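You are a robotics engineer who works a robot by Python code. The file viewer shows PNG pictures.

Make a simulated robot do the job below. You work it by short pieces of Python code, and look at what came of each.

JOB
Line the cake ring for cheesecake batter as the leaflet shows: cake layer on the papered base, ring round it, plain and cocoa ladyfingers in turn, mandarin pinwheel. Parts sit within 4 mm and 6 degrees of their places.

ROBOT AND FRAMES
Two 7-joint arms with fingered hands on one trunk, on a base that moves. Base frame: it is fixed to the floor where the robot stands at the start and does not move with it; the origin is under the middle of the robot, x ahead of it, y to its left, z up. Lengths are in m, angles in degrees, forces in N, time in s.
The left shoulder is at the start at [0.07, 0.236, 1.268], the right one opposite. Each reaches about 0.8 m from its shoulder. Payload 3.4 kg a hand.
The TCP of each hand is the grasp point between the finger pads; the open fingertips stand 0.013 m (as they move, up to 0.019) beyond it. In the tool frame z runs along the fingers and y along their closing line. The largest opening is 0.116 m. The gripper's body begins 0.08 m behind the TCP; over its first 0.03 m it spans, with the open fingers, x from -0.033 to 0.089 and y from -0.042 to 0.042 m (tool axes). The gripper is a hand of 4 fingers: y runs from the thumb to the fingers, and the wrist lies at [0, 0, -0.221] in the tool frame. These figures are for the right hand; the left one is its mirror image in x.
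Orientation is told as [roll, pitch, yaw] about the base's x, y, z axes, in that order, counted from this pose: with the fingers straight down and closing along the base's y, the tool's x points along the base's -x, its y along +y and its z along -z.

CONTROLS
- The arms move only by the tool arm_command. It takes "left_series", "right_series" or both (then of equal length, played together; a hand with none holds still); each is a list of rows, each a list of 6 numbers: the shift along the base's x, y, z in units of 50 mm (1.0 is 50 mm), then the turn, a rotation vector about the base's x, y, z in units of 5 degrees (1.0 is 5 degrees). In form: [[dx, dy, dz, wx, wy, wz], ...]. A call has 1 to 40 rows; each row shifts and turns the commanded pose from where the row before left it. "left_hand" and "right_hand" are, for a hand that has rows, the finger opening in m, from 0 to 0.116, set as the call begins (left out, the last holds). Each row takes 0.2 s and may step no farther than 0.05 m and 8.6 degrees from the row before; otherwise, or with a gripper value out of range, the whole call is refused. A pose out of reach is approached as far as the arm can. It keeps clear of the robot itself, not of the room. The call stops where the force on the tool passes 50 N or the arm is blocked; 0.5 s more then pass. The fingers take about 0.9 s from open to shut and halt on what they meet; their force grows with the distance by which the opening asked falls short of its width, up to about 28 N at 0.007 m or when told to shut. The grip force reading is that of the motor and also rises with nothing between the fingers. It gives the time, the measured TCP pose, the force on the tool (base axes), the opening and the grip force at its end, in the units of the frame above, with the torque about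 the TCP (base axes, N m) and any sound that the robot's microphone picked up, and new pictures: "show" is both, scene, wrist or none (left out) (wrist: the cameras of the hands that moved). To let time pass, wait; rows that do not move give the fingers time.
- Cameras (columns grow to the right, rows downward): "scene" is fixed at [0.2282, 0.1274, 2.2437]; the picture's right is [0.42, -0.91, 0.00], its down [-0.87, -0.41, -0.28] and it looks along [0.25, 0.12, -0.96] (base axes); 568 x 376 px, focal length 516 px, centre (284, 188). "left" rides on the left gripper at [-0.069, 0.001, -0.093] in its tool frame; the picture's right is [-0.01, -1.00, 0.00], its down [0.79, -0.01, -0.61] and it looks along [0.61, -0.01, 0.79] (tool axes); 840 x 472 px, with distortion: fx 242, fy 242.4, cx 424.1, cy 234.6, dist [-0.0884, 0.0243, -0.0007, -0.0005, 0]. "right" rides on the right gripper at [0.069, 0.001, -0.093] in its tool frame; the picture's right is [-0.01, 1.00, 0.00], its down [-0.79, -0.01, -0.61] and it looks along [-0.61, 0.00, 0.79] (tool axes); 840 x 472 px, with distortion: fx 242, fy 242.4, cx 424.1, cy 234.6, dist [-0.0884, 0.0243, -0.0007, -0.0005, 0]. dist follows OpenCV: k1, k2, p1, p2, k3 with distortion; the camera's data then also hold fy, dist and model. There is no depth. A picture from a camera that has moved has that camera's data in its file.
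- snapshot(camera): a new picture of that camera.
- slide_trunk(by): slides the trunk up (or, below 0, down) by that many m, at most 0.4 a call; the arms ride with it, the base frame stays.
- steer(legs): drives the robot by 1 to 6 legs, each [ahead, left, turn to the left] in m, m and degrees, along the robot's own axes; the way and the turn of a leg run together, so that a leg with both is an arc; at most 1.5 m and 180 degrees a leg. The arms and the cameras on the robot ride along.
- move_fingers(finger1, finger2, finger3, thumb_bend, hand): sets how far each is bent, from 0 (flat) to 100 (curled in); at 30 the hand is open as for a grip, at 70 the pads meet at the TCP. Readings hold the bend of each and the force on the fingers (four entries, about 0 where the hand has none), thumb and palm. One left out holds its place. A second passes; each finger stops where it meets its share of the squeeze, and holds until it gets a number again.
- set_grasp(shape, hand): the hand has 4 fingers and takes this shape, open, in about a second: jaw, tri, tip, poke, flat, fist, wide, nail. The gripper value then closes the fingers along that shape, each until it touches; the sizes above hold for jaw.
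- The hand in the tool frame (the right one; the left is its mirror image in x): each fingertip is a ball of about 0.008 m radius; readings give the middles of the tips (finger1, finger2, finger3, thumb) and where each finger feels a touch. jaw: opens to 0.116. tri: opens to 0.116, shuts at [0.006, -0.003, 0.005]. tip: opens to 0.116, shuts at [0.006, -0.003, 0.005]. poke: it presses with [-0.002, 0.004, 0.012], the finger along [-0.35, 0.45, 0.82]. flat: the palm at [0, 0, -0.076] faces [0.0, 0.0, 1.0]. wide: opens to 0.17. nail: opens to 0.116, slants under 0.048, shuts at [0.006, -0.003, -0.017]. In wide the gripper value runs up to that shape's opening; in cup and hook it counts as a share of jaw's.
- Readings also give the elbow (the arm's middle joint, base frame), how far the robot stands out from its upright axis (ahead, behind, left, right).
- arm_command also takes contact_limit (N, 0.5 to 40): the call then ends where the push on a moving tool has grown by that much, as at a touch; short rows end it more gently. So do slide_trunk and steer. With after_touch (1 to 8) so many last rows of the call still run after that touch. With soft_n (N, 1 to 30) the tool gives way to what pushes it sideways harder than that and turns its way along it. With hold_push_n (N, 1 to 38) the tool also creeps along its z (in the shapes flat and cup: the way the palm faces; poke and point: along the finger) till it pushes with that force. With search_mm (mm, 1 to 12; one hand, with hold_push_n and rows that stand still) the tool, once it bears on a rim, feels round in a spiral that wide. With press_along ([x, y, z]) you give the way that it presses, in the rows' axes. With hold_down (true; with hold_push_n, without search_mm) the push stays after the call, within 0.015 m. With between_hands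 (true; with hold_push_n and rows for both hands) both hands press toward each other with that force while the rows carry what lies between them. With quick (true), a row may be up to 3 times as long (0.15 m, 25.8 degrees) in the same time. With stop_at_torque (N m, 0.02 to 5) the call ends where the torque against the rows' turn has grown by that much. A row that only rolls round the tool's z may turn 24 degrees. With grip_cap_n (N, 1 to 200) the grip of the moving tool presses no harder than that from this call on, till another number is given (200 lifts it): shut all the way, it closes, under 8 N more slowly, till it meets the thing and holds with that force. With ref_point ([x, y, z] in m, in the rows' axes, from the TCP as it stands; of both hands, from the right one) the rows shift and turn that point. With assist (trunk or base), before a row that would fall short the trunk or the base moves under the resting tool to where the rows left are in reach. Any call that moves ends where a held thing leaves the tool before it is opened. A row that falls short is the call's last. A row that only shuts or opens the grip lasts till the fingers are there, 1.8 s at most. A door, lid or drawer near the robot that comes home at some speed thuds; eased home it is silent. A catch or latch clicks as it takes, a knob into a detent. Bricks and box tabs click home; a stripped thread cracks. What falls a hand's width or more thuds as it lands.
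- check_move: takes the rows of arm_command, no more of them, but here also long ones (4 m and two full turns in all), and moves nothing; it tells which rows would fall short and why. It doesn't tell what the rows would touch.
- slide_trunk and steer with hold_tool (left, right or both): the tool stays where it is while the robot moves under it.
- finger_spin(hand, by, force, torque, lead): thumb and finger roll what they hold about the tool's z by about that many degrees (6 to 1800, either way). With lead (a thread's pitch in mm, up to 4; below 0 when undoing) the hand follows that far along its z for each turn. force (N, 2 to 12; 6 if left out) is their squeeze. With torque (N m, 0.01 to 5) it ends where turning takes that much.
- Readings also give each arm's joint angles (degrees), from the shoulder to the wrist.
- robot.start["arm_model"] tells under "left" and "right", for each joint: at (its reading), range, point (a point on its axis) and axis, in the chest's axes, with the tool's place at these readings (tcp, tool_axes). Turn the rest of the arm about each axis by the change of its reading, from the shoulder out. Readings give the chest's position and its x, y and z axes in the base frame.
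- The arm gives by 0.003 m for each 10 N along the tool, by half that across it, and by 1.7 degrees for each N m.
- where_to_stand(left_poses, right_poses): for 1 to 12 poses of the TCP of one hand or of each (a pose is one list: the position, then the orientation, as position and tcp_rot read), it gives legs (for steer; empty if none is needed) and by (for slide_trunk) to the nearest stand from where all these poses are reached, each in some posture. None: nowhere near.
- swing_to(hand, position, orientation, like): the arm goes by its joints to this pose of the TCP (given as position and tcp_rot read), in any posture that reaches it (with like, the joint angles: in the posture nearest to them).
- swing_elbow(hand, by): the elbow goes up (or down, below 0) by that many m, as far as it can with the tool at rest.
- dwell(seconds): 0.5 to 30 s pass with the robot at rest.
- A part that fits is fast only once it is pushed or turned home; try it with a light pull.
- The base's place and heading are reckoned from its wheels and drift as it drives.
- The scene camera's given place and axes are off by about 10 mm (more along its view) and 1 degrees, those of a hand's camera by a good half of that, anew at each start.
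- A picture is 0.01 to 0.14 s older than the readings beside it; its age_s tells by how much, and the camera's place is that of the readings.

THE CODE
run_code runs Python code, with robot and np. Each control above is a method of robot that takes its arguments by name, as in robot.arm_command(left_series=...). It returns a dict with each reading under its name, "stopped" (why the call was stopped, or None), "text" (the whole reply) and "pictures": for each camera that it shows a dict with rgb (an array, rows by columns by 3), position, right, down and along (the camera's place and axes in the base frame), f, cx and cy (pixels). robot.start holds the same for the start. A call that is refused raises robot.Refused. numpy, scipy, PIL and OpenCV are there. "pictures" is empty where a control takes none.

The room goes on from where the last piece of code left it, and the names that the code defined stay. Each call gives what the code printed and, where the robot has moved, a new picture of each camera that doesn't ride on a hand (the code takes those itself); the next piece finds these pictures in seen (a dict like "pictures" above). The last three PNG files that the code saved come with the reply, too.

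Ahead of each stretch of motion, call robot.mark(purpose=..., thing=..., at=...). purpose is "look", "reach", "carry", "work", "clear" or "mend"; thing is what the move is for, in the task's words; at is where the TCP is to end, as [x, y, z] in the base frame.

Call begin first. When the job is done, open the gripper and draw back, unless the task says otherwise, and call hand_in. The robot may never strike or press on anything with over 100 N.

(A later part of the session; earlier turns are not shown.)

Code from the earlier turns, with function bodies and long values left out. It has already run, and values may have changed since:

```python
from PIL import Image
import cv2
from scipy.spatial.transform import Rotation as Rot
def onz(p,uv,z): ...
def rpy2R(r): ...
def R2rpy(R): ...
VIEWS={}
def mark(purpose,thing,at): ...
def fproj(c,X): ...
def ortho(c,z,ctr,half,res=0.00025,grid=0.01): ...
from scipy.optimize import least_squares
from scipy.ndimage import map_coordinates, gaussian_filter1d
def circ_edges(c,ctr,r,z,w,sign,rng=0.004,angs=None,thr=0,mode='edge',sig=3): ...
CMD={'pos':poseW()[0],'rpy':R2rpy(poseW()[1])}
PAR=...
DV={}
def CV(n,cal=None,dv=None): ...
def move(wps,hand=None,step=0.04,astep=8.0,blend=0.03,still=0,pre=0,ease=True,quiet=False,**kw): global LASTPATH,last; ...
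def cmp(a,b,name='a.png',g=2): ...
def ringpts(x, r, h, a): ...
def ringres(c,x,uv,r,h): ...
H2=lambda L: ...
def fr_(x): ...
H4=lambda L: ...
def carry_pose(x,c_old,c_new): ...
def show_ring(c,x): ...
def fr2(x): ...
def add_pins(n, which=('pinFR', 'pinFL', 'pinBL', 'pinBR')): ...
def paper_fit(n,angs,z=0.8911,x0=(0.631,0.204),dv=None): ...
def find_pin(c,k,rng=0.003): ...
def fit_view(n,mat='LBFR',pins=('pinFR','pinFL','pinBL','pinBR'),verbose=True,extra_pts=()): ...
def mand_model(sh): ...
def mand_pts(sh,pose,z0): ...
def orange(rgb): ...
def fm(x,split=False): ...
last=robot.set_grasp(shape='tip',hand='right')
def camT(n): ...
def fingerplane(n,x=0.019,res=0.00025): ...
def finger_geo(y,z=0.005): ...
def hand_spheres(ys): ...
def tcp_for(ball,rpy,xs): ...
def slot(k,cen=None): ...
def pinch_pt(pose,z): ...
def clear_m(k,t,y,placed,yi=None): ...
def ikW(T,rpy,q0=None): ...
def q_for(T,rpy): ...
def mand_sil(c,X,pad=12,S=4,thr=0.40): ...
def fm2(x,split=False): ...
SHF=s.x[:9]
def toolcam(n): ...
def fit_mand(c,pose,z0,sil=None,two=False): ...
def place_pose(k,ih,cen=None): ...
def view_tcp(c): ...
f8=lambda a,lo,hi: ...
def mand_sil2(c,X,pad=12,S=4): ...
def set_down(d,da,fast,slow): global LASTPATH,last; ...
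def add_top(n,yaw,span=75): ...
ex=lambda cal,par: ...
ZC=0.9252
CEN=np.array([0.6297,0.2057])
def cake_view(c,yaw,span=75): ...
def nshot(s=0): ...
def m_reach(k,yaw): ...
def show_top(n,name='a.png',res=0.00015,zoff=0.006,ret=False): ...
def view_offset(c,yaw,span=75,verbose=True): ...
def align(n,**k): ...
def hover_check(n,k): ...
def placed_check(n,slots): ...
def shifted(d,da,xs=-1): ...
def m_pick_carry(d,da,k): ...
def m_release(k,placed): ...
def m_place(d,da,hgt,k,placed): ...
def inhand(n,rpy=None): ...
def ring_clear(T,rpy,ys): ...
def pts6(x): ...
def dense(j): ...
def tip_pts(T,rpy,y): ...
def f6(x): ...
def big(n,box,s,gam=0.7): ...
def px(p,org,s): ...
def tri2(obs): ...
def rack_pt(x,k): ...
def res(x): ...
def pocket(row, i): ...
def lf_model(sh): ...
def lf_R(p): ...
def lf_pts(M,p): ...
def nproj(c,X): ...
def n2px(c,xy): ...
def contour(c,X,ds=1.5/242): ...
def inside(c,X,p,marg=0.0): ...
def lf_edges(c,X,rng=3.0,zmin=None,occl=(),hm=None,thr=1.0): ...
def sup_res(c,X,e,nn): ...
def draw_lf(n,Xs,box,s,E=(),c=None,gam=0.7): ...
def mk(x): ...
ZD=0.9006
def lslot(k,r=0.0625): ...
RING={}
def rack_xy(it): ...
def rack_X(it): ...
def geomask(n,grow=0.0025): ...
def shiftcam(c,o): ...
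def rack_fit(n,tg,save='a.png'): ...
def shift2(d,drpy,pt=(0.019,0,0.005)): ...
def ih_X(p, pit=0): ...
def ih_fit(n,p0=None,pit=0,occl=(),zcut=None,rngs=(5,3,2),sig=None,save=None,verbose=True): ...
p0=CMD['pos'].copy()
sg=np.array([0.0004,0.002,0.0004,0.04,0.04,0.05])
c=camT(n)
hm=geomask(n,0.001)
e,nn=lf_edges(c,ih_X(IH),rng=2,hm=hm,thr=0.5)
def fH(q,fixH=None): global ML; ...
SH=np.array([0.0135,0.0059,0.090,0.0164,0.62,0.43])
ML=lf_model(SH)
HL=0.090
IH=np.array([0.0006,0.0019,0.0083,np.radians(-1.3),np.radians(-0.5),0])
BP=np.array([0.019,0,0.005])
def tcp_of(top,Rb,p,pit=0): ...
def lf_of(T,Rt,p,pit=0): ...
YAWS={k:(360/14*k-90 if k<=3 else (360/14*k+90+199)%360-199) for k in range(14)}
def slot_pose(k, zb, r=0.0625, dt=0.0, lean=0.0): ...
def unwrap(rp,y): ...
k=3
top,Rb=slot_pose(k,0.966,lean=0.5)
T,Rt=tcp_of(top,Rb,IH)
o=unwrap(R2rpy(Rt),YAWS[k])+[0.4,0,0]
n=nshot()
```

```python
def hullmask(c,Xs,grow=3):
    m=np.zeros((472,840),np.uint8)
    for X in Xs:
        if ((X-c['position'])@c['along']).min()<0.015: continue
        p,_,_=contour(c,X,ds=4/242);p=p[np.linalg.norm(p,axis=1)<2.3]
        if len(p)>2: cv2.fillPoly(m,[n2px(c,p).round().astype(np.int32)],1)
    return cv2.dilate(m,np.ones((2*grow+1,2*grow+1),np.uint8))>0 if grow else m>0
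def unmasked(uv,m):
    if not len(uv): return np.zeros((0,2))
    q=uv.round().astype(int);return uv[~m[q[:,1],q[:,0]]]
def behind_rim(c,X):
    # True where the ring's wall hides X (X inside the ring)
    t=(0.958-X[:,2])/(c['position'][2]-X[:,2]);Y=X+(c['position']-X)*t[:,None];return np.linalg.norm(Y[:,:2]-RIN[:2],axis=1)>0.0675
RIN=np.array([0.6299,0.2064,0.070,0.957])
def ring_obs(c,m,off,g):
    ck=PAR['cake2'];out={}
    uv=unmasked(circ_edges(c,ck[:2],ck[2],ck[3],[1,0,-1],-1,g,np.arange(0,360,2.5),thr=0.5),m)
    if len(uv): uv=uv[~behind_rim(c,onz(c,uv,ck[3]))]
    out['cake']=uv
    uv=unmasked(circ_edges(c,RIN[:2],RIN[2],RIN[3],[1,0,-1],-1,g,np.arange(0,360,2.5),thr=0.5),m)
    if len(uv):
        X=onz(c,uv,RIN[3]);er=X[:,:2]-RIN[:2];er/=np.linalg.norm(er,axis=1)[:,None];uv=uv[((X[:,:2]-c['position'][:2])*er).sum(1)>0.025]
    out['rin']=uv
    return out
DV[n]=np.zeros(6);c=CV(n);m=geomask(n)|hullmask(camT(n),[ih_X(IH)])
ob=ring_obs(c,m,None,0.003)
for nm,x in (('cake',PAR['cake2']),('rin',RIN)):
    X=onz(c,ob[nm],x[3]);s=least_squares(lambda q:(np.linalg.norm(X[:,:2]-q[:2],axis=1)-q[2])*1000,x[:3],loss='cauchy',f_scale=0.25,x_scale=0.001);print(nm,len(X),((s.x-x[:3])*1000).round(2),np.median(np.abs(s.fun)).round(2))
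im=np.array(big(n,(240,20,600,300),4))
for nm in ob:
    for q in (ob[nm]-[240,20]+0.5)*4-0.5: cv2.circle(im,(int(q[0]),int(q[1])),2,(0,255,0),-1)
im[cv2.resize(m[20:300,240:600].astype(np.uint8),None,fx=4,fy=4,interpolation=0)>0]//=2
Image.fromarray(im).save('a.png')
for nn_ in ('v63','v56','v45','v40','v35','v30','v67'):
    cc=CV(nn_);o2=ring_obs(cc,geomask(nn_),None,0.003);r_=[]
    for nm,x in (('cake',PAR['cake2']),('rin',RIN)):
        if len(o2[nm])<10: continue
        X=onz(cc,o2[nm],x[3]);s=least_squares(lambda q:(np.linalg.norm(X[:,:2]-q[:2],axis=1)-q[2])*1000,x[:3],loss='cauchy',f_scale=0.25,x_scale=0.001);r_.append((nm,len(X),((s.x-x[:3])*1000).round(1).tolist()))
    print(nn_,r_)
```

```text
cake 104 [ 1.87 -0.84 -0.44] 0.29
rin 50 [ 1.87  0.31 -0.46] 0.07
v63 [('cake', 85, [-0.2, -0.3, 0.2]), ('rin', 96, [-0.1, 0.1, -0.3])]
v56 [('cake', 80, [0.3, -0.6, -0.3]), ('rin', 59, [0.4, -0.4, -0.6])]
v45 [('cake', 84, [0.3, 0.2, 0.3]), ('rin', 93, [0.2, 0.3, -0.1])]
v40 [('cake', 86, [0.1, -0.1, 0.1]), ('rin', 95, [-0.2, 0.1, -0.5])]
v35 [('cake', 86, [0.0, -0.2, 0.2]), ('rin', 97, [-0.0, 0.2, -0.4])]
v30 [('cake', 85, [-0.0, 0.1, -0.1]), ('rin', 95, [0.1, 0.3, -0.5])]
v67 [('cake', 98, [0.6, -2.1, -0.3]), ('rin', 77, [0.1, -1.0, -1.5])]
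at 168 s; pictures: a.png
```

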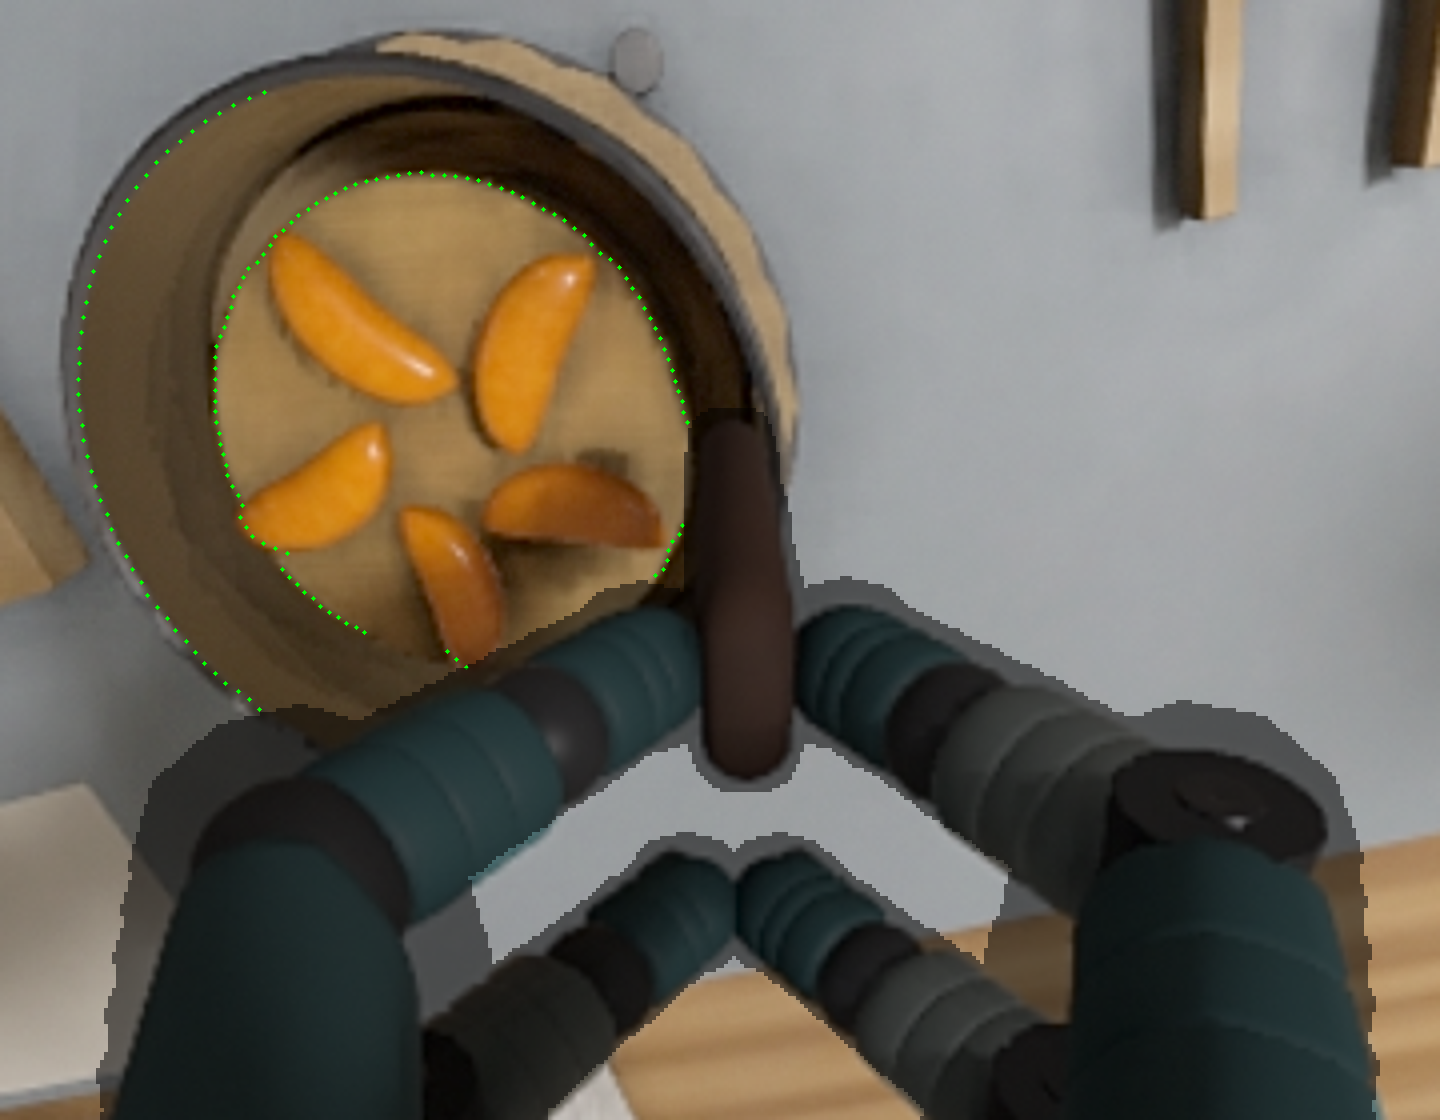

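```python
RIN=np.array([0.6299,0.2065,0.0698,0.9566])
MP={k:slot(k) for k in range(5)}
def ring_X(k): return lf_pts(ML,RING[k])
def ring_fit(n,held=None,pit=0,verbose=True,use_m=True):
    DV[n]=np.zeros(6);c0=CV(n);m0=geomask(n)
    if held is not None: m0=m0|hullmask(camT(n),[ih_X(held,pit)])
    MX={k:mand_pts(SHF,MP[k],ZC) for k in MP};o=np.zeros(3)
    for g in (0.004,0.002,0.0015):
        c=shiftcam(c0,o);near=[k for k in RING if (RING[k][:2]-CEN)@(c['position'][:2]-RING[k][:2])>-0.0008]
        mL=hullmask(c,[ring_X(k) for k in RING]);mN=hullmask(c,[ring_X(k) for k in near]);mm=hullmask(c,MX.values(),2)
        ob=ring_obs(c,m0|mL|mm,None,g);Em=[]
        if use_m:
            for k in MX:
                e,nn=lf_edges(c,MX[k],rng=g*1000,hm=m0|mN,thr=1.0)
                if len(e)>10: Em.append((k,e,nn))
        def f(o):
            cc=shiftcam(c0,o);r=[(np.linalg.norm(onz(cc,ob[nm],x[3])[:,:2]-x[:2],axis=1)-x[2])*1000 for nm,x in (('cake',PAR['cake2']),('rin',RIN)) if len(ob[nm])>1]
            r+=[0.7*sup_res(cc,MX[k],e,nn) for k,e,nn in Em];return np.concatenate(r+[o/np.array([0.0012,0.0012,0.0006])*0.6])
        s=least_squares(f,o,x_scale=0.001,loss='cauchy',f_scale=0.4 if g<0.003 else 1.0);o=s.x
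    DV[n][3:]=o
    if verbose: print(n,'cam off',(o*1000).round(1),'res',np.median(np.abs(s.fun)).round(2),len(ob['cake']),len(ob['rin']),[len(e) for k,e,nn in Em])
    return CV(n)
for nn_ in ('v68','v67','v63'):
    c=ring_fit(nn_,IH if nn_!='v63' else None,use_m=False);m0=geomask(nn_);out=[]
    for k in range(5):
        q=MP[k].copy()
        for rng in (3,2):
            e,nn=lf_edges(c,mand_pts(SHF,q,ZC),rng=rng,hm=m0,thr=1.0)
            if len(e)<15: break
            q=least_squares(lambda q_:np.r_[sup_res(c,mand_pts(SHF,q_,ZC),e,nn),(q_-MP[k])/[0.003,0.003,0.1]],q,x_scale=[0.001,0.001,0.03],loss='cauchy',f_scale=0.5).x
        out.append(q);print('   ',k,len(e),((q-MP[k])[:2]*1000).round(1),np.degrees(q[2]-MP[k][2]).round(1))
    if nn_=='v68': MP68=out
```

```text
v68 cam off [-2.   1.7  2.8] res 0.24 67 29 []
    0 50 [ 0.3 -0.8] 0.0
    1 53 [2.1 0.2] -0.6
    2 66 [-0.2  0.2] 0.0
    3 71 [-0.  -0.6] -0.1
    4 71 [-0.3  0.7] 0.1
v67 cam off [-0.7  2.1  0.6] res 0.25 73 30 []
    0 62 [ 1.1 -0.4] -7.0
    1 50 [0.3 1.8] 0.9
    2 40 [0.6 0.7] 6.2
    3 63 [0.4 0.5] -3.9
    4 59 [0.7 1.3] 2.9
v63 cam off [-0.1 -0.8 -0.6] res 0.15 49 96 []
    0 58 [ 0.3 -0.3] -1.4
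    1 65 [-0.4  0.7] 0.7
    2 31 [-1.3  0.1] -1.8
    3 52 [-0.1 -1. ] -0.1
    4 21 [0.3 0.3] 1.5
at 168 s; pictures: none, as the robot has not moved
```

```python
def ring_obs(c,m,off,g):
    ck=PAR['cake2'];out={};A=np.arange(0,360,2.5)
    def facing(uv,x):
        X=onz(c,uv,x[3]);er=X[:,:2]-x[:2];er/=np.linalg.norm(er,axis=1)[:,None];return ((X[:,:2]-c['position'][:2])*er).sum(1)
    uv=unmasked(circ_edges(c,ck[:2],ck[2],ck[3],[1,0,-1],-1,g,A,thr=0.5),m)
    if len(uv): uv=uv[~behind_rim(c,onz(c,uv,ck[3]))]
    out['cake']=uv
    uv=unmasked(circ_edges(c,RIN[:2],RIN[2],RIN[3],[1,0,-1],-1,g,A,thr=0.5),m)
    out['rin']=uv[facing(uv,RIN)>0.025] if len(uv) else uv
    x=PAR['ring2'];uv=unmasked(circ_edges(c,x[:2],x[2],x[3],[1,1,1],1,g,A,thr=1.0),m)
    out['rout']=uv[facing(uv,x)>-0.004] if len(uv) else uv
    return out
def ring_fit(n,held=None,pit=0,verbose=True,use_m=True):
    DV[n]=np.zeros(6);c0=CV(n);m0=geomask(n)
    if held is not None: m0=m0|hullmask(camT(n),[ih_X(held,pit)])
    MX={k:mand_pts(SHF,MP[k],ZC) for k in MP};o=np.zeros(3)
    for g in (0.0035,0.002,0.0015):
        c=shiftcam(c0,o);near=[k for k in RING if (RING[k][:2]-CEN)@(c['position'][:2]-RING[k][:2])>-0.0008]
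        mL=hullmask(c,[ring_X(k) for k in RING]);mN=hullmask(c,[ring_X(k) for k in near]);mm=hullmask(c,MX.values(),2)
        ob=ring_obs(c,m0|mL|mm,None,g);Em=[]
        if use_m:
            for k in MX:
                e,nn=lf_edges(c,MX[k],rng=g*1000,hm=m0|mN,thr=1.0)
                if len(e)>10: Em.append((k,e,nn))
        def f(o,parts=False):
            cc=shiftcam(c0,o);r=[(np.linalg.norm(onz(cc,ob[nm],x[3]).reshape(-1,3)[:,:2]-x[:2],axis=1)-x[2])*1000 for nm,x in (('cake',PAR['cake2']),('rin',RIN),('rout',PAR['ring2'])) if len(ob[nm])>1]
            r+=[0.6*sup_res(cc,MX[k],e,nn) for k,e,nn in Em]
            if parts: return r
            return np.concatenate(r+[o[:2]/0.003,np.full(30,o[2]/0.002)])
        s=least_squares(f,o,x_scale=0.001,loss='soft_l1',f_scale=0.3 if g<0.003 else 0.8);o=s.x
    DV[n][3:]=o
    if verbose: print(n,'cam off',(o*1000).round(1),'res',np.median(np.abs(s.fun)).round(2),[(len(r),round(float(np.median(r)),1)) for r in f(o,True)])
    return CV(n)
def top_view(n,z=0.9566,ctr=None,half=0.085,res=0.00017,extra=(),gam=0.6,circles=True):
    c=CV(n);im,tp=ortho(c,z,CEN if ctr is None else ctr,half,res);im=(255*(im/255.)**gam).astype(np.uint8);a=np.radians(np.arange(0,360,2))
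    def dots(X,col):
        for y in onz(c,fproj(c,X),z): cv2.circle(im,tuple(int(round(q)) for q in tp(*y[:2])),1,col,-1)
    if circles:
        for x in (PAR['cake2'],PAR['ring2'],RIN): dots(np.c_[x[0]+x[2]*np.cos(a),x[1]+x[2]*np.sin(a),x[3]+0*a],(255,0,0))
    for X in extra: dots(contour(c,X)[2],(0,0,255))
    return im
for nn_ in ('v63','v67','v68'):
    ring_fit(nn_,IH if nn_!='v63' else None,use_m=False);ring_fit(nn_,IH if nn_!='v63' else None)
Image.fromarray(top_view('v68',extra=[mand_pts(SHF,MP[k],ZC) for k in MP])).save('a.png')
```

```text
v63 cam off [-0.2 -0.8 -0.4] res 0.16 [(49, 0.1), (96, 0.0), (78, 0.0)]
v63 cam off [-0.2 -0.9 -0.4] res 0.21 [(51, 0.1), (96, 0.1), (78, 0.0), (55, -0.1), (69, -0.3), (35, 0.5), (24, -0.2)]
v67 cam off [-0.4  2.5  0.5] res 0.25 [(77, -0.1), (31, -0.0), (68, -0.2)]
v67 cam off [-0.8  1.   1.5] res 0.44 [(73, -0.1), (30, -0.0), (71, -0.3), (60, -0.4), (41, -0.5), (42, -0.2), (61, -0.4), (54, -0.1)]
v68 cam off [-2.3  0.6  0.4] res 0.21 [(67, -0.1), (30, 0.0), (63, -0.1)]
v68 cam off [-2.1  1.1  1.6] res 0.34 [(69, -0.1), (29, -0.1), (63, -0.1), (48, 0.2), (50, 0.1), (66, 0.2), (62, 0.4), (72, 0.6)]
at 168 s; pictures: a.png
```

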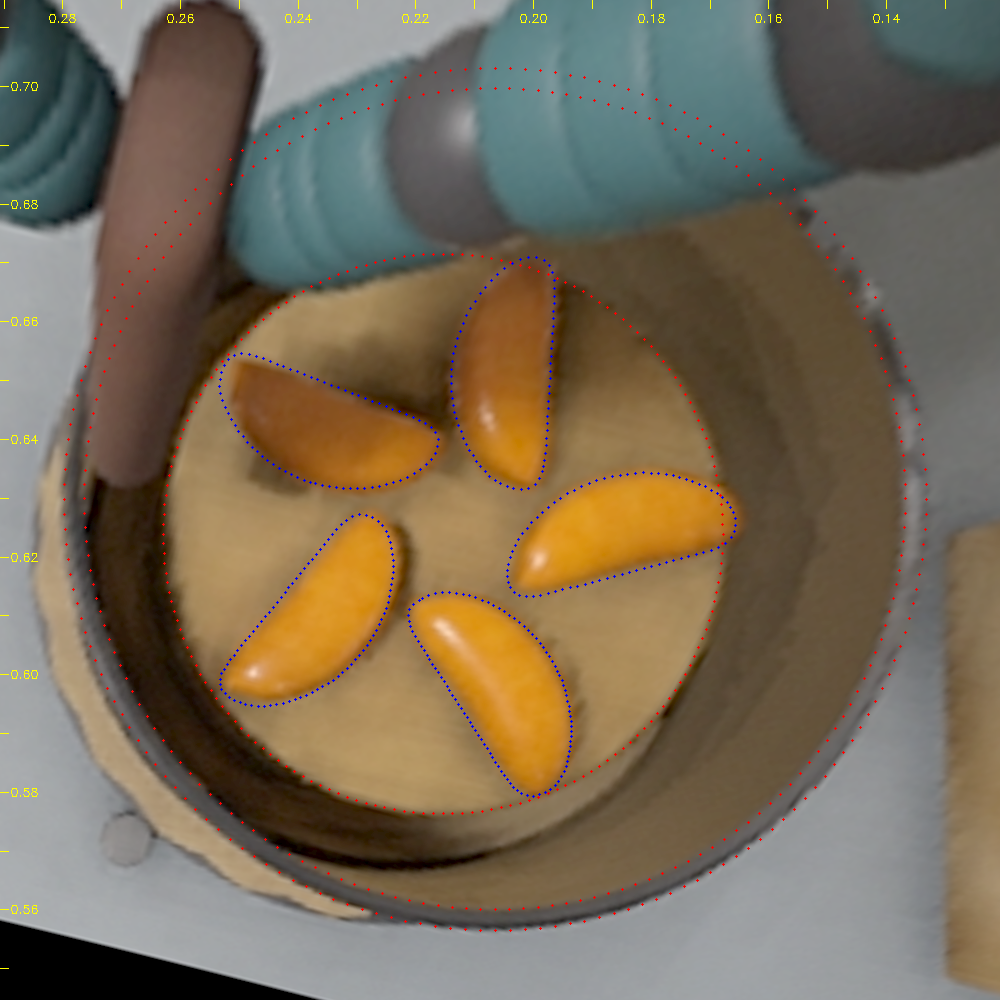

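```python
def ih_fit(n,p0,pit=0,occl_w=(),zmin=None,rngs=(4,2.5,2),sig=None,save=None,verbose=True,bias=0.3):
    # occl_w: world point sets that hide the held biscuit; zmin: world height under which its outline is not used
    c=camT(n);hm=geomask(n,0.001);cw=CV(n);T,Rt=view_tcp(cw);p=np.array(p0,float);pr=p.copy()
    if len(occl_w): hm=hm|hullmask(cw,occl_w,2)
    sig=np.array([0.0004,0.002,0.0002,0.03,0.02,0.03]) if sig is None else sig
    for rng in rngs:
        X=ih_X(p,pit);e,nn=lf_edges(cw,T+X@Rt.T,rng=rng,zmin=zmin,hm=hm,thr=0.5)
        s=least_squares(lambda q:np.r_[sup_res(c,ih_X(q,pit),e,nn)+bias,(q-pr)/sig],p,x_scale=[0.001]*3+[0.02]*3,loss='cauchy',f_scale=max(rng/4,0.6));p=s.x
    r=np.abs(s.fun[:-6])
    if verbose: print(n,'in hand mm',(p[:3]*1000).round(1),'deg',np.degrees(p[3:]).round(1),'res',np.median(r).round(2),'inl',int((r<0.7).sum()),'/',len(r))
    if save: Image.fromarray(draw_lf(n,[ih_X(p,pit)],(340,70,500,240),6,E=[e],c=c)).save(save)
    return p
def describe(k,top,Rb,tag=''):
    ph=np.radians(360/14*k);er=np.array([np.cos(ph),np.sin(ph),0]);et=np.array([-np.sin(ph),np.cos(ph),0]);bot=top-Rb[:,2]*HL;C0=np.r_[CEN,0]
    ye=(np.degrees(np.arctan2(Rb[1,0],Rb[0,0])-ph)-90+90)%180-90
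    print(f'{tag} slot {k}: foot r {(bot-C0)@er*1000:.1f} t {(bot-C0)@et*1000:.1f} z {(bot[2]-ZD)*1000:.1f} | top r {(top-C0)@er*1000:.1f} t {(top-C0)@et*1000:.1f} | lean out {np.degrees(Rb[:,2]@er):.1f} ccw {np.degrees(Rb[:,2]@et):.1f} yaw {ye:.1f}')
def cmd_for(n,k,p,zb,pit=0,gain=1.0,**kw):
    T,Rt=view_tcp(CV(n));top,Rb=slot_pose(k,zb,**kw);T1,R1=tcp_of(top,Rb,p,pit)
    dR=Rot.from_matrix(R1@Rt.T);dR=Rot.from_rotvec(dR.as_rotvec()*gain).as_matrix()
    # keep the foot on its aim whatever share of the turn is made
    foot_t=R1.T@(top-Rb[:,2]*HL-T1);T1=top-Rb[:,2]*HL-dR@Rt@foot_t
    return CMD['pos']+T1-T,unwrap(R2rpy(dR@rpy2R(CMD['rpy'])),CMD['rpy'][2])
ring_fit.__defaults__=(None,0,True,False)
c=ring_fit(n,IH);IH2=ih_fit(n,IH,save='a.png')
T,Rt=view_tcp(c);print(T,R2rpy(Rt));describe(3,*lf_of(T,Rt,IH2));print(CMD,cmd_for(n,3,IH2,ZD+0.03,lean=0.5))
```

```text
v68 cam off [-2.3  0.6  0.4] res 0.21 [(67, -0.1), (30, 0.0), (63, -0.1)]
v68 in hand mm [0.8 2.1 8.3] deg [-2.7 -0.1 -1.9] res 0.38 inl 59 / 77
[0.6579 0.2618 1.0542] [  0.9972   0.245  -13.1049]
 slot 3: foot r 60.9 t 3.4 z 67.0 | top r 63.5 t 3.1 | lean out 1.7 ccw -0.2 yaw -2.2
{'pos': array([0.6613, 0.2613, 1.0525]), 'rpy': array([  1.2   ,   0.5   , -12.8502])} (array([0.6645, 0.2611, 1.0156]), array([  2.3814,   0.3018, -10.6842]))
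at 168 s; pictures: a.png
```

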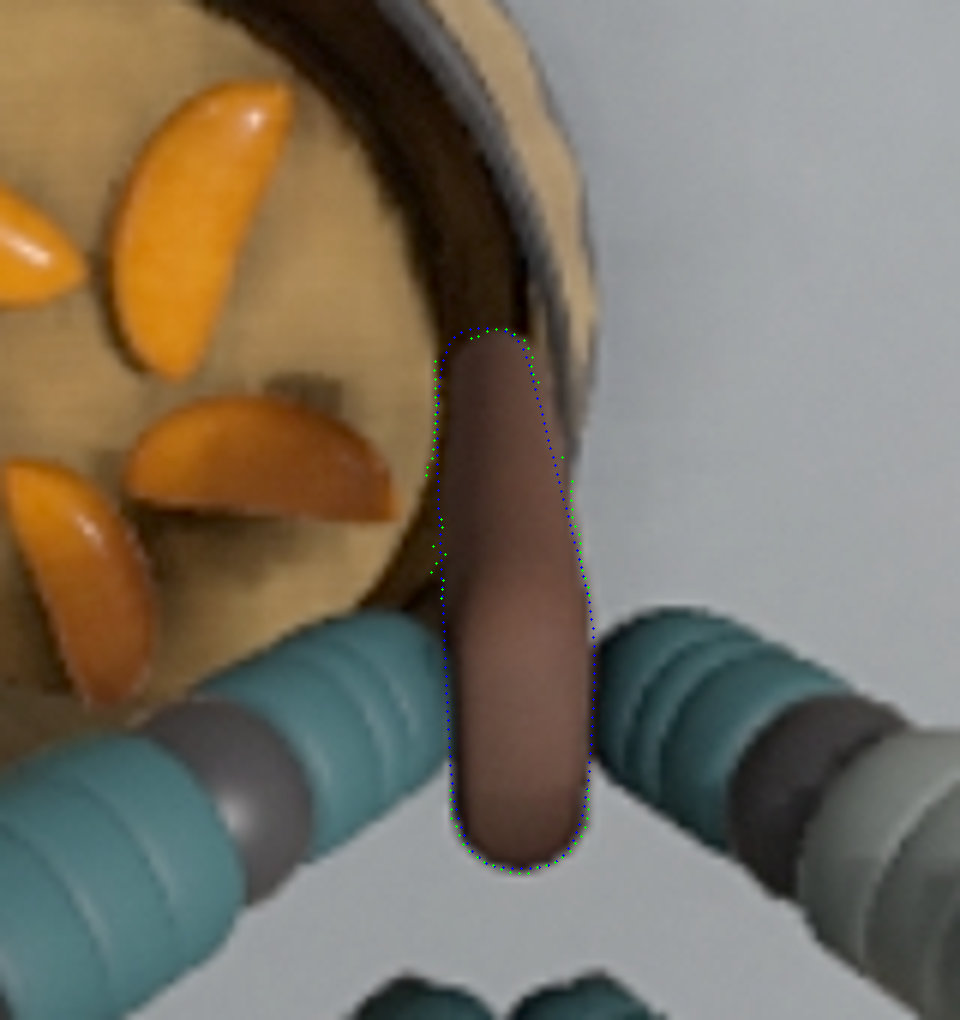

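```python
def lf_edges(c,X,rng=3.0,zmin=None,occl=(),hm=None,thr=1.0,w=None):
    p,nn,X3=contour(c,X);ok=np.ones(len(p),bool)
    if zmin is not None: ok&=X3[:,2]>zmin
    for Y in occl: ok&=~inside(c,Y,p,2.5/242)
    ss=np.arange(-rng-2,rng+2.01,0.25)/242;uv=n2px(c,p[:,None,:]+ss[None,:,None]*nn[:,None,:])
    ok&=(uv[...,0].min(1)>1)&(uv[...,1].min(1)>1)&(uv[...,0].max(1)<838)&(uv[...,1].max(1)<470)&(np.linalg.norm(p,axis=1)<2.2)
    p,nn,uv,X3=p[ok],nn[ok],uv[ok],X3[ok]
    if hm is not None and len(p):
        m=uv[:,6:-6].round().astype(int);k=~hm[m[...,1],m[...,0]].any(1);p,nn,uv,X3=p[k],nn[k],uv[k],X3[k]
    if not len(p): return np.zeros((0,2)),np.zeros((0,2))
    I=c['rgb'].astype(float);S=np.stack([map_coordinates(I[...,k],[uv[...,1],uv[...,0]],order=1) for k in range(3)],-1)
    G=gaussian_filter1d(S,2.5,axis=1,order=1,mode='nearest')*4
    g=np.linalg.norm(G,axis=-1) if w is None else -(G@np.array(w,float))
    g2=g.copy();g2[:,:8]=-99;g2[:,-8:]=-99
    i=g2.argmax(1);r=np.arange(len(p));good=(i>8)&(i<len(ss)-9)&(g[r,i]>thr*5)
    d=0.5*(g[r,i-1]-g[r,i+1])/(g[r,i-1]-2*g[r,i]+g[r,i+1]-1e-9)
    e=p+nn*(ss[i]+np.clip(d,-1,1)*0.25/242)[:,None]
    return e[good],nn[good]
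WC=np.array([1,-1.7,0.7])
def ih_fit(n,p0,pit=0,occl_w=(),zmin=None,rngs=(4,2.5,2),sig=None,save=None,verbose=True,bias=0.0,w=None):
    c=camT(n);hm=geomask(n,0.001);cw=CV(n);T,Rt=view_tcp(cw);p=np.array(p0,float);pr=p.copy()
    if len(occl_w): hm=hm|hullmask(cw,occl_w,2)
    sig=np.array([0.0004,0.002,0.0002,0.03,0.02,0.03]) if sig is None else sig
    for rng in rngs:
        X=ih_X(p,pit);e,nn=lf_edges(cw,T+X@Rt.T,rng=rng,zmin=zmin,hm=hm,thr=0.4,w=w)
        s=least_squares(lambda q:np.r_[sup_res(c,ih_X(q[:6],pit),e,nn)+q[6],(q[:6]-pr)/sig,(q[6]-bias)/0.1],np.r_[p,bias],x_scale=[0.001]*3+[0.02]*3+[0.3],loss='cauchy',f_scale=max(rng/4,0.6));p=s.x[:6]
    r=np.abs(s.fun[:-7])
    if verbose: print(n,'in hand mm',(p[:3]*1000).round(1),'deg',np.degrees(p[3:]).round(1),'bias',s.x[6].round(2),'res',np.median(r).round(2),'inl',int((r<0.7).sum()),'/',len(r))
    if save: Image.fromarray(draw_lf(n,[ih_X(p,pit)],(340,70,500,240),6,E=[e],c=c)).save(save)
    return p
ih_fit('v67',IH);ih_fit('v67',IH,w=WC,save='b.png');IH2=ih_fit('v68',IH,w=WC,save='a.png')
a=[np.clip((VIEWS[v]['rgb'][100:230,380:470].astype(float)@WC+10)*5,0,255).astype(np.uint8) for v in('v67','v68')]
Image.fromarray(np.hstack(a)).resize((180*6,130*6),Image.BICUBIC).save('c.png')
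describe(3,*lf_of(T,Rt,IH2));describe(3,*lf_of(T,Rt,IH))
```

```text
v67 in hand mm [0.5 2.  8.3] deg [-1.4 -0.9 -0.5] bias 0.52 res 0.15 inl 90 / 95
v67 in hand mm [0.2 2.4 8.3] deg [-1.8 -0.9 -1.7] bias 0.0 res 0.47 inl 49 / 72
v68 in hand mm [0.6 2.3 8.3] deg [-1.1 -0.8 -0.2] bias -0.01 res 0.39 inl 49 / 71
 slot 3: foot r 63.3 t 2.5 z 67.0 | top r 63.5 t 3.4 | lean out 0.1 ccw 0.6 yaw -0.4
 slot 3: foot r 62.6 t 3.0 z 67.0 | top r 63.1 t 3.4 | lean out 0.3 ccw 0.3 yaw -0.3
at 168 s; pictures: b.png, a.png, c.png
```

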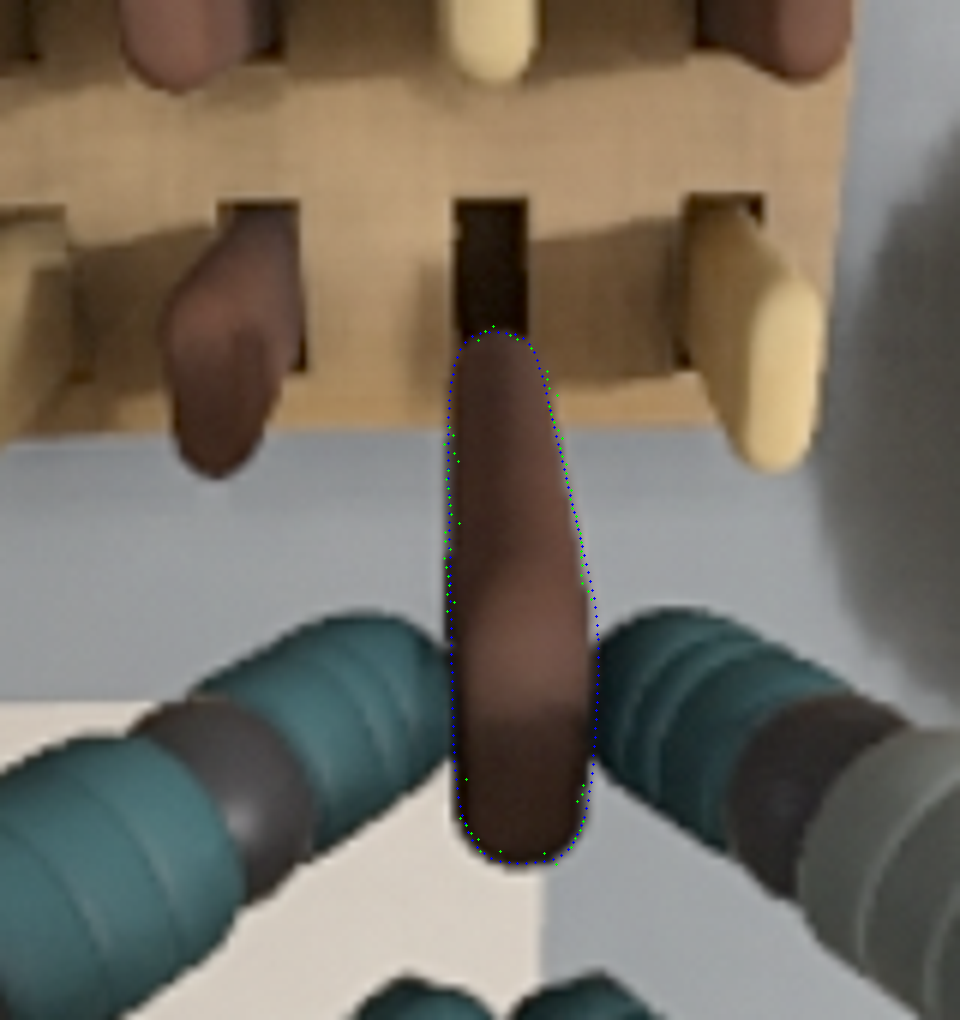

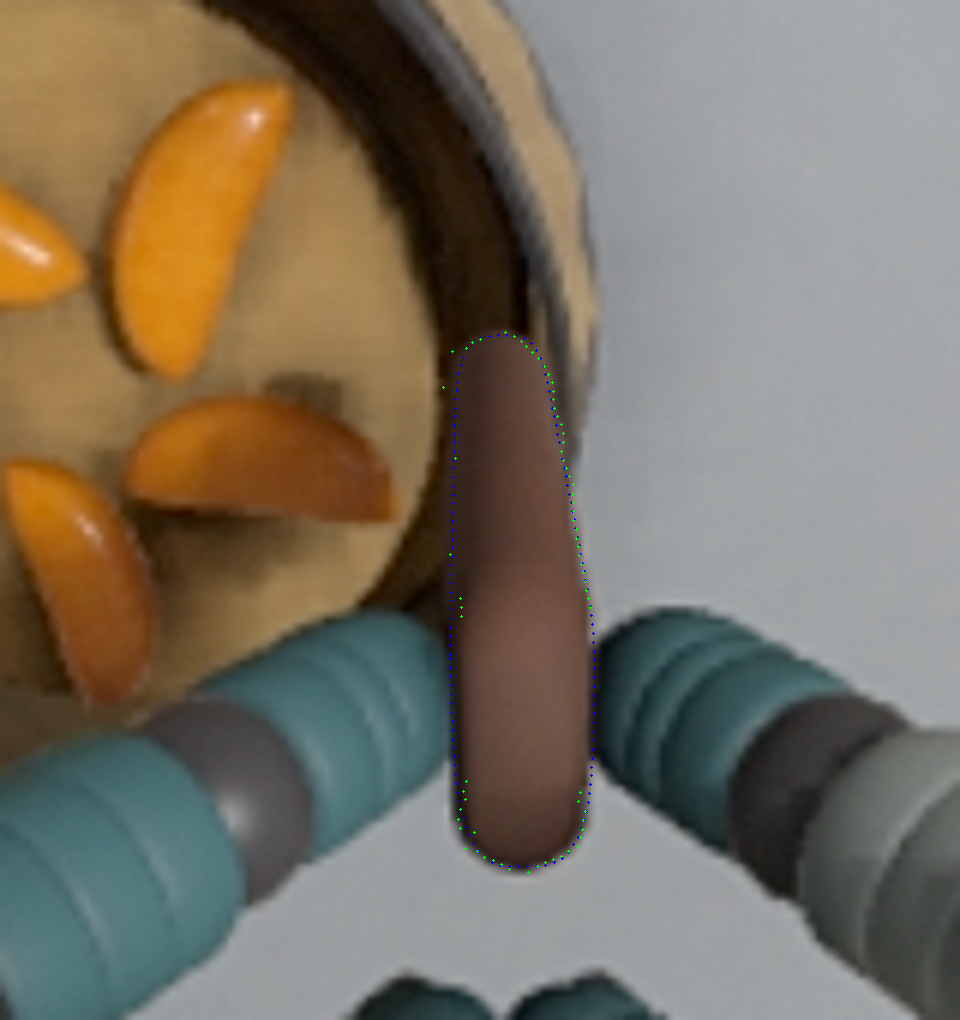

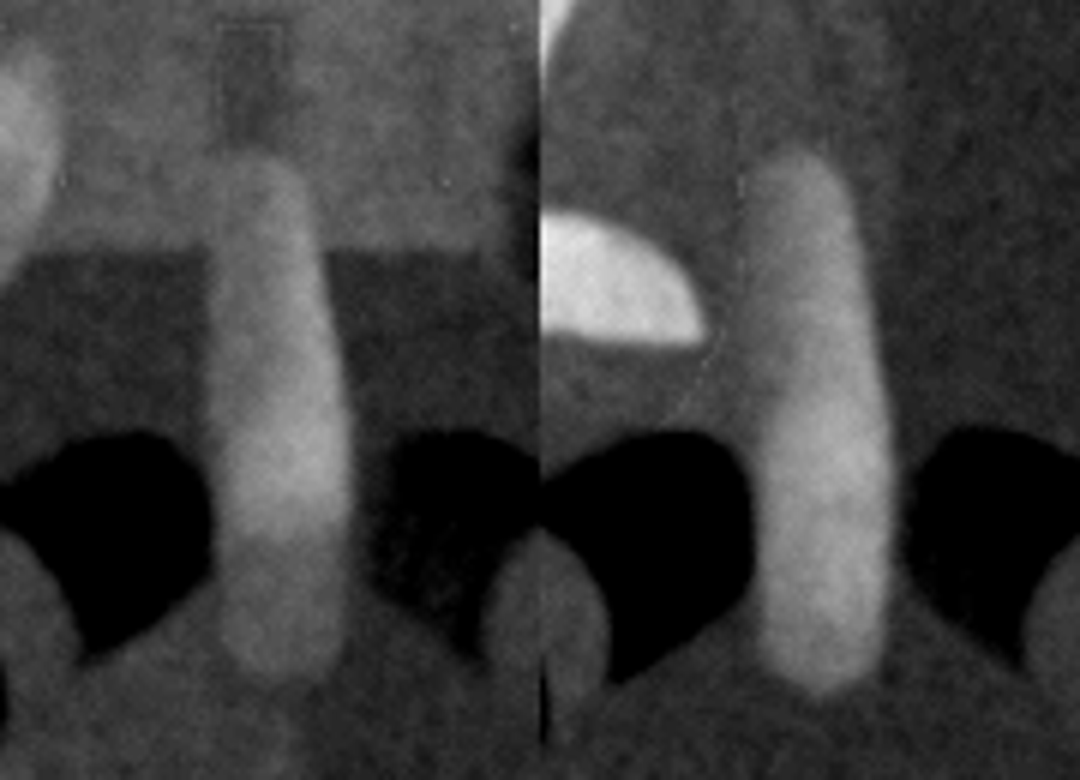

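```python
IH=np.array([0.0005,0.0020,0.0083,np.radians(-1.35),np.radians(-0.8),np.radians(-0.3)])
DT=lambda k:0.0006-0.0001*k
T1,o1=cmd_for(n,3,IH,ZD+0.004,lean=0.4,dt=DT(3),r=0.0627,gain=0.5);print(T1-CMD['pos'],o1-CMD['rpy'])
move([([T1[0],T1[1],CMD['pos'][2]-0.012],o1),(T1,o1)],step=0.012,blend=0.005)
n=nshot();c=ring_fit(n,IH);IH2=ih_fit(n,IH,w=WC,save='a.png',zmin=0.93);T,Rt=view_tcp(c)
describe(3,*lf_of(T,Rt,IH2));describe(3,*lf_of(T,Rt,IH));big(n,(200,20,600,300),4).save('b.png')
```

```text
[ 0.0028 -0.0005 -0.0631] [-0.0209  0.275   0.2805]
rows 7 err mm [-0.2 -0.1  1.4]
t 170.0 stop None | pos [0.6638 0.2607 0.9909] rpy [  0.7   0.7 -12.5] F [-0.1 -1.   0.3] T [ 0.   -0.02  0.  ] gap 0.0032 gf 1.9 [2.3, 0.0, 0.0, 0.0, 2.3, 0.1] q [ 93.  48. -92. 113.  93. -89. -12.]
    right_touch: [[0.019, 0.0081, 0.0056], -, -, [0.0178, -0.0037, 0.0047]]
v69 cam off [0.7 0.3 0.5] res 0.23 [(61, -0.1), (52, 0.0), (88, -0.1)]
v69 in hand mm [0.7 2.4 8.3] deg [-1.5 -0.8 -0.9] bias -0.0 res 0.37 inl 37 / 52
 slot 3: foot r 63.0 t -2.6 z 4.6 | top r 64.2 t -2.7 | lean out 0.8 ccw -0.1 yaw -0.7
 slot 3: foot r 62.8 t -2.4 z 4.6 | top r 63.8 t -2.5 | lean out 0.7 ccw -0.0 yaw -0.1
at 170 s; pictures: scene, a.png, b.png
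```

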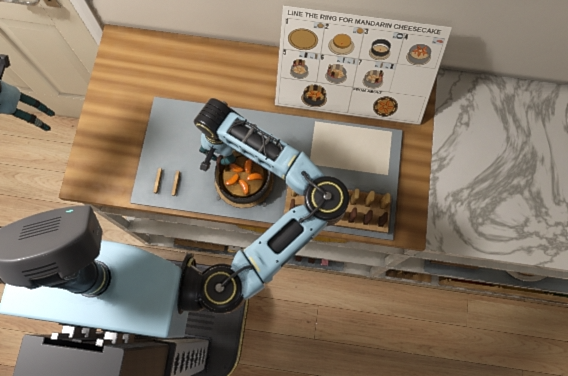

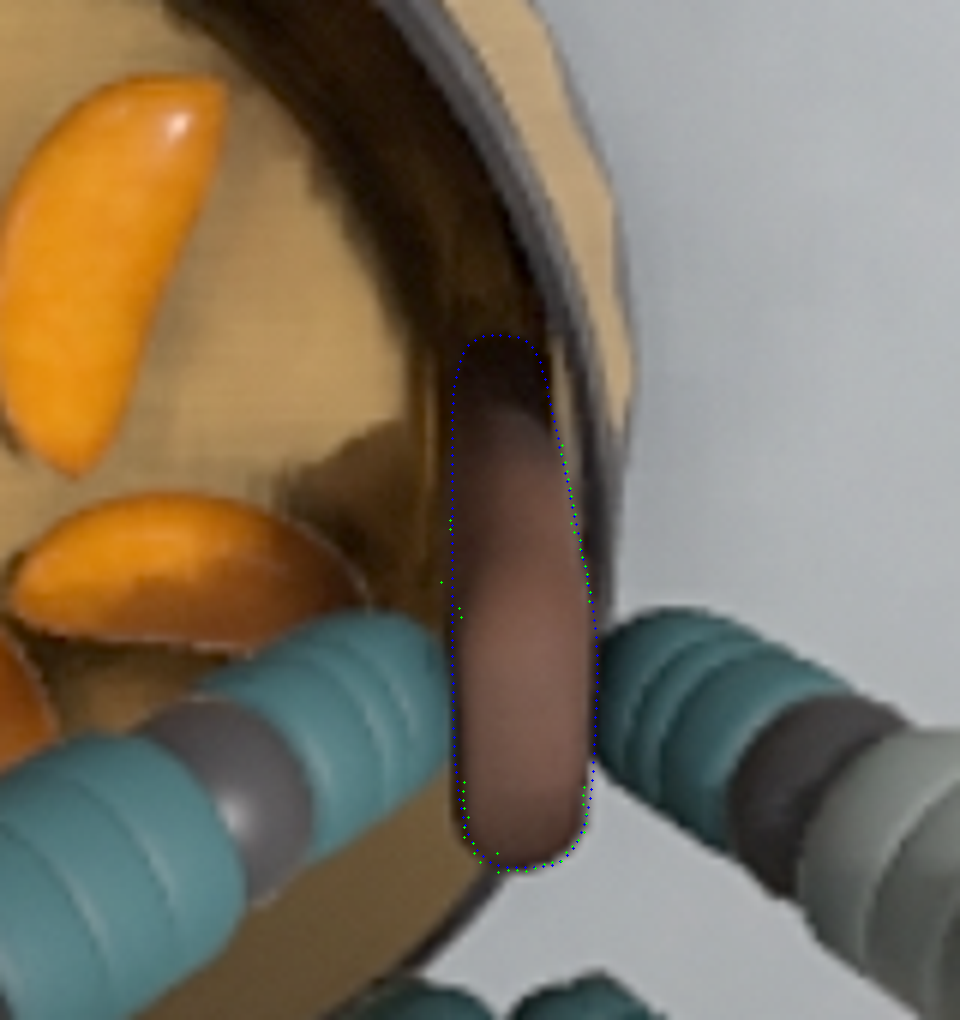

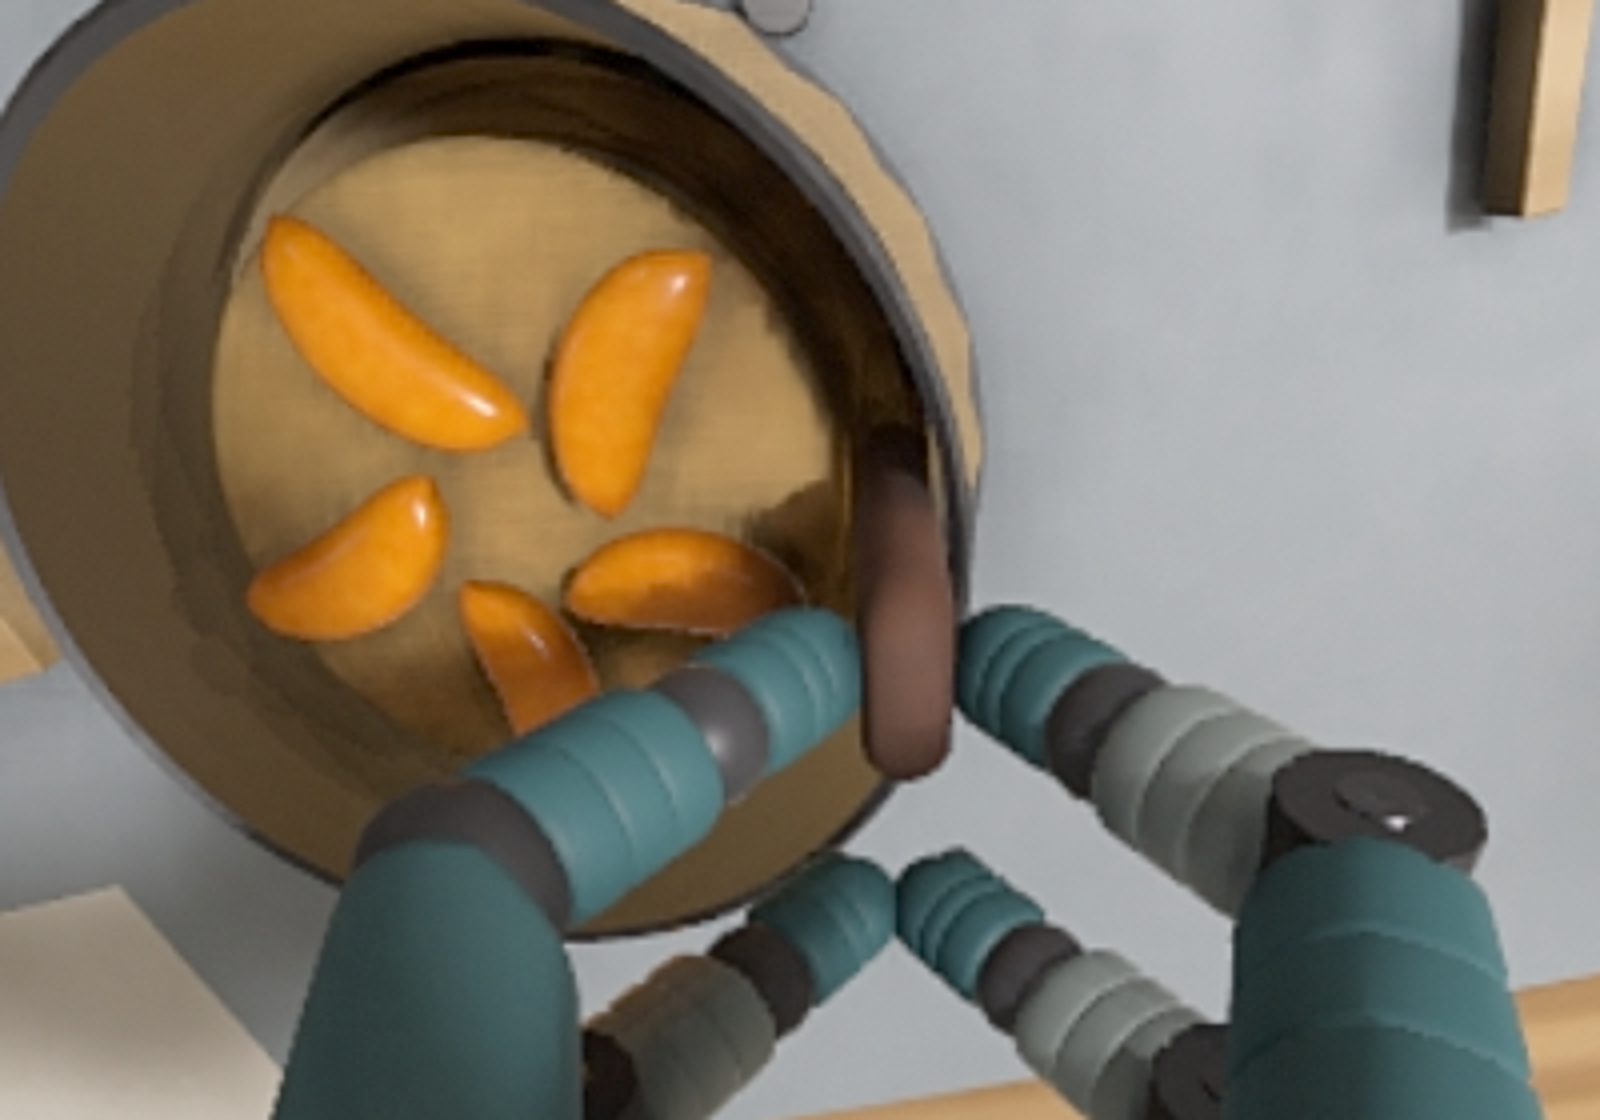

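```python
T1,o1=cmd_for(n,3,IH,ZD+0.0003,lean=0.4,dt=DT(3),r=0.0626,gain=0.0);print(T1-CMD['pos'],o1-CMD['rpy'])
move([([T1[0],T1[1],T1[2]+0.0025],o1),(T1,o1)],step=0.003,blend=0.001)
n=nshot();c=ring_fit(n,IH);IH2=ih_fit(n,IH,w=WC,save='a.png',zmin=0.93);T,Rt=view_tcp(c)
describe(3,*lf_of(T,Rt,IH2));describe(3,*lf_of(T,Rt,IH))
```

```text
[-0.0027  0.0004 -0.0043] [0. 0. 0.]
rows 3 err mm [-0.3 -0.5  2.7]
t 170.9 stop None | pos [0.661  0.2608 0.9878] rpy [  0.7   0.7 -12.5] F [-0.5  0.5 -0.3] T [0.01 0.03 0.01] gap 0.0032 gf 2.0 [2.3, 0.0, 0.0, 0.1, 2.3, 0.1] q [ 92.  48. -92. 114.  92. -88. -11.]
    right_touch: [[0.0183, 0.0077, 0.0051], -, -, [0.0191, -0.004, 0.0049]]
v70 cam off [-0.4  1.1  0.5] res 0.19 [(56, 0.0), (43, 0.1), (83, -0.1)]
v70 in hand mm [0.6 2.3 8.3] deg [-1.  -0.9 -0.6] bias -0.0 res 0.29 inl 38 / 48
 slot 3: foot r 63.6 t -0.1 z 0.5 | top r 64.0 t -0.0 | lean out 0.3 ccw 0.1 yaw -0.4
 slot 3: foot r 62.7 t 0.1 z 0.5 | top r 63.7 t 0.1 | lean out 0.7 ccw 0.0 yaw -0.2
at 171 s; pictures: scene, a.png
```

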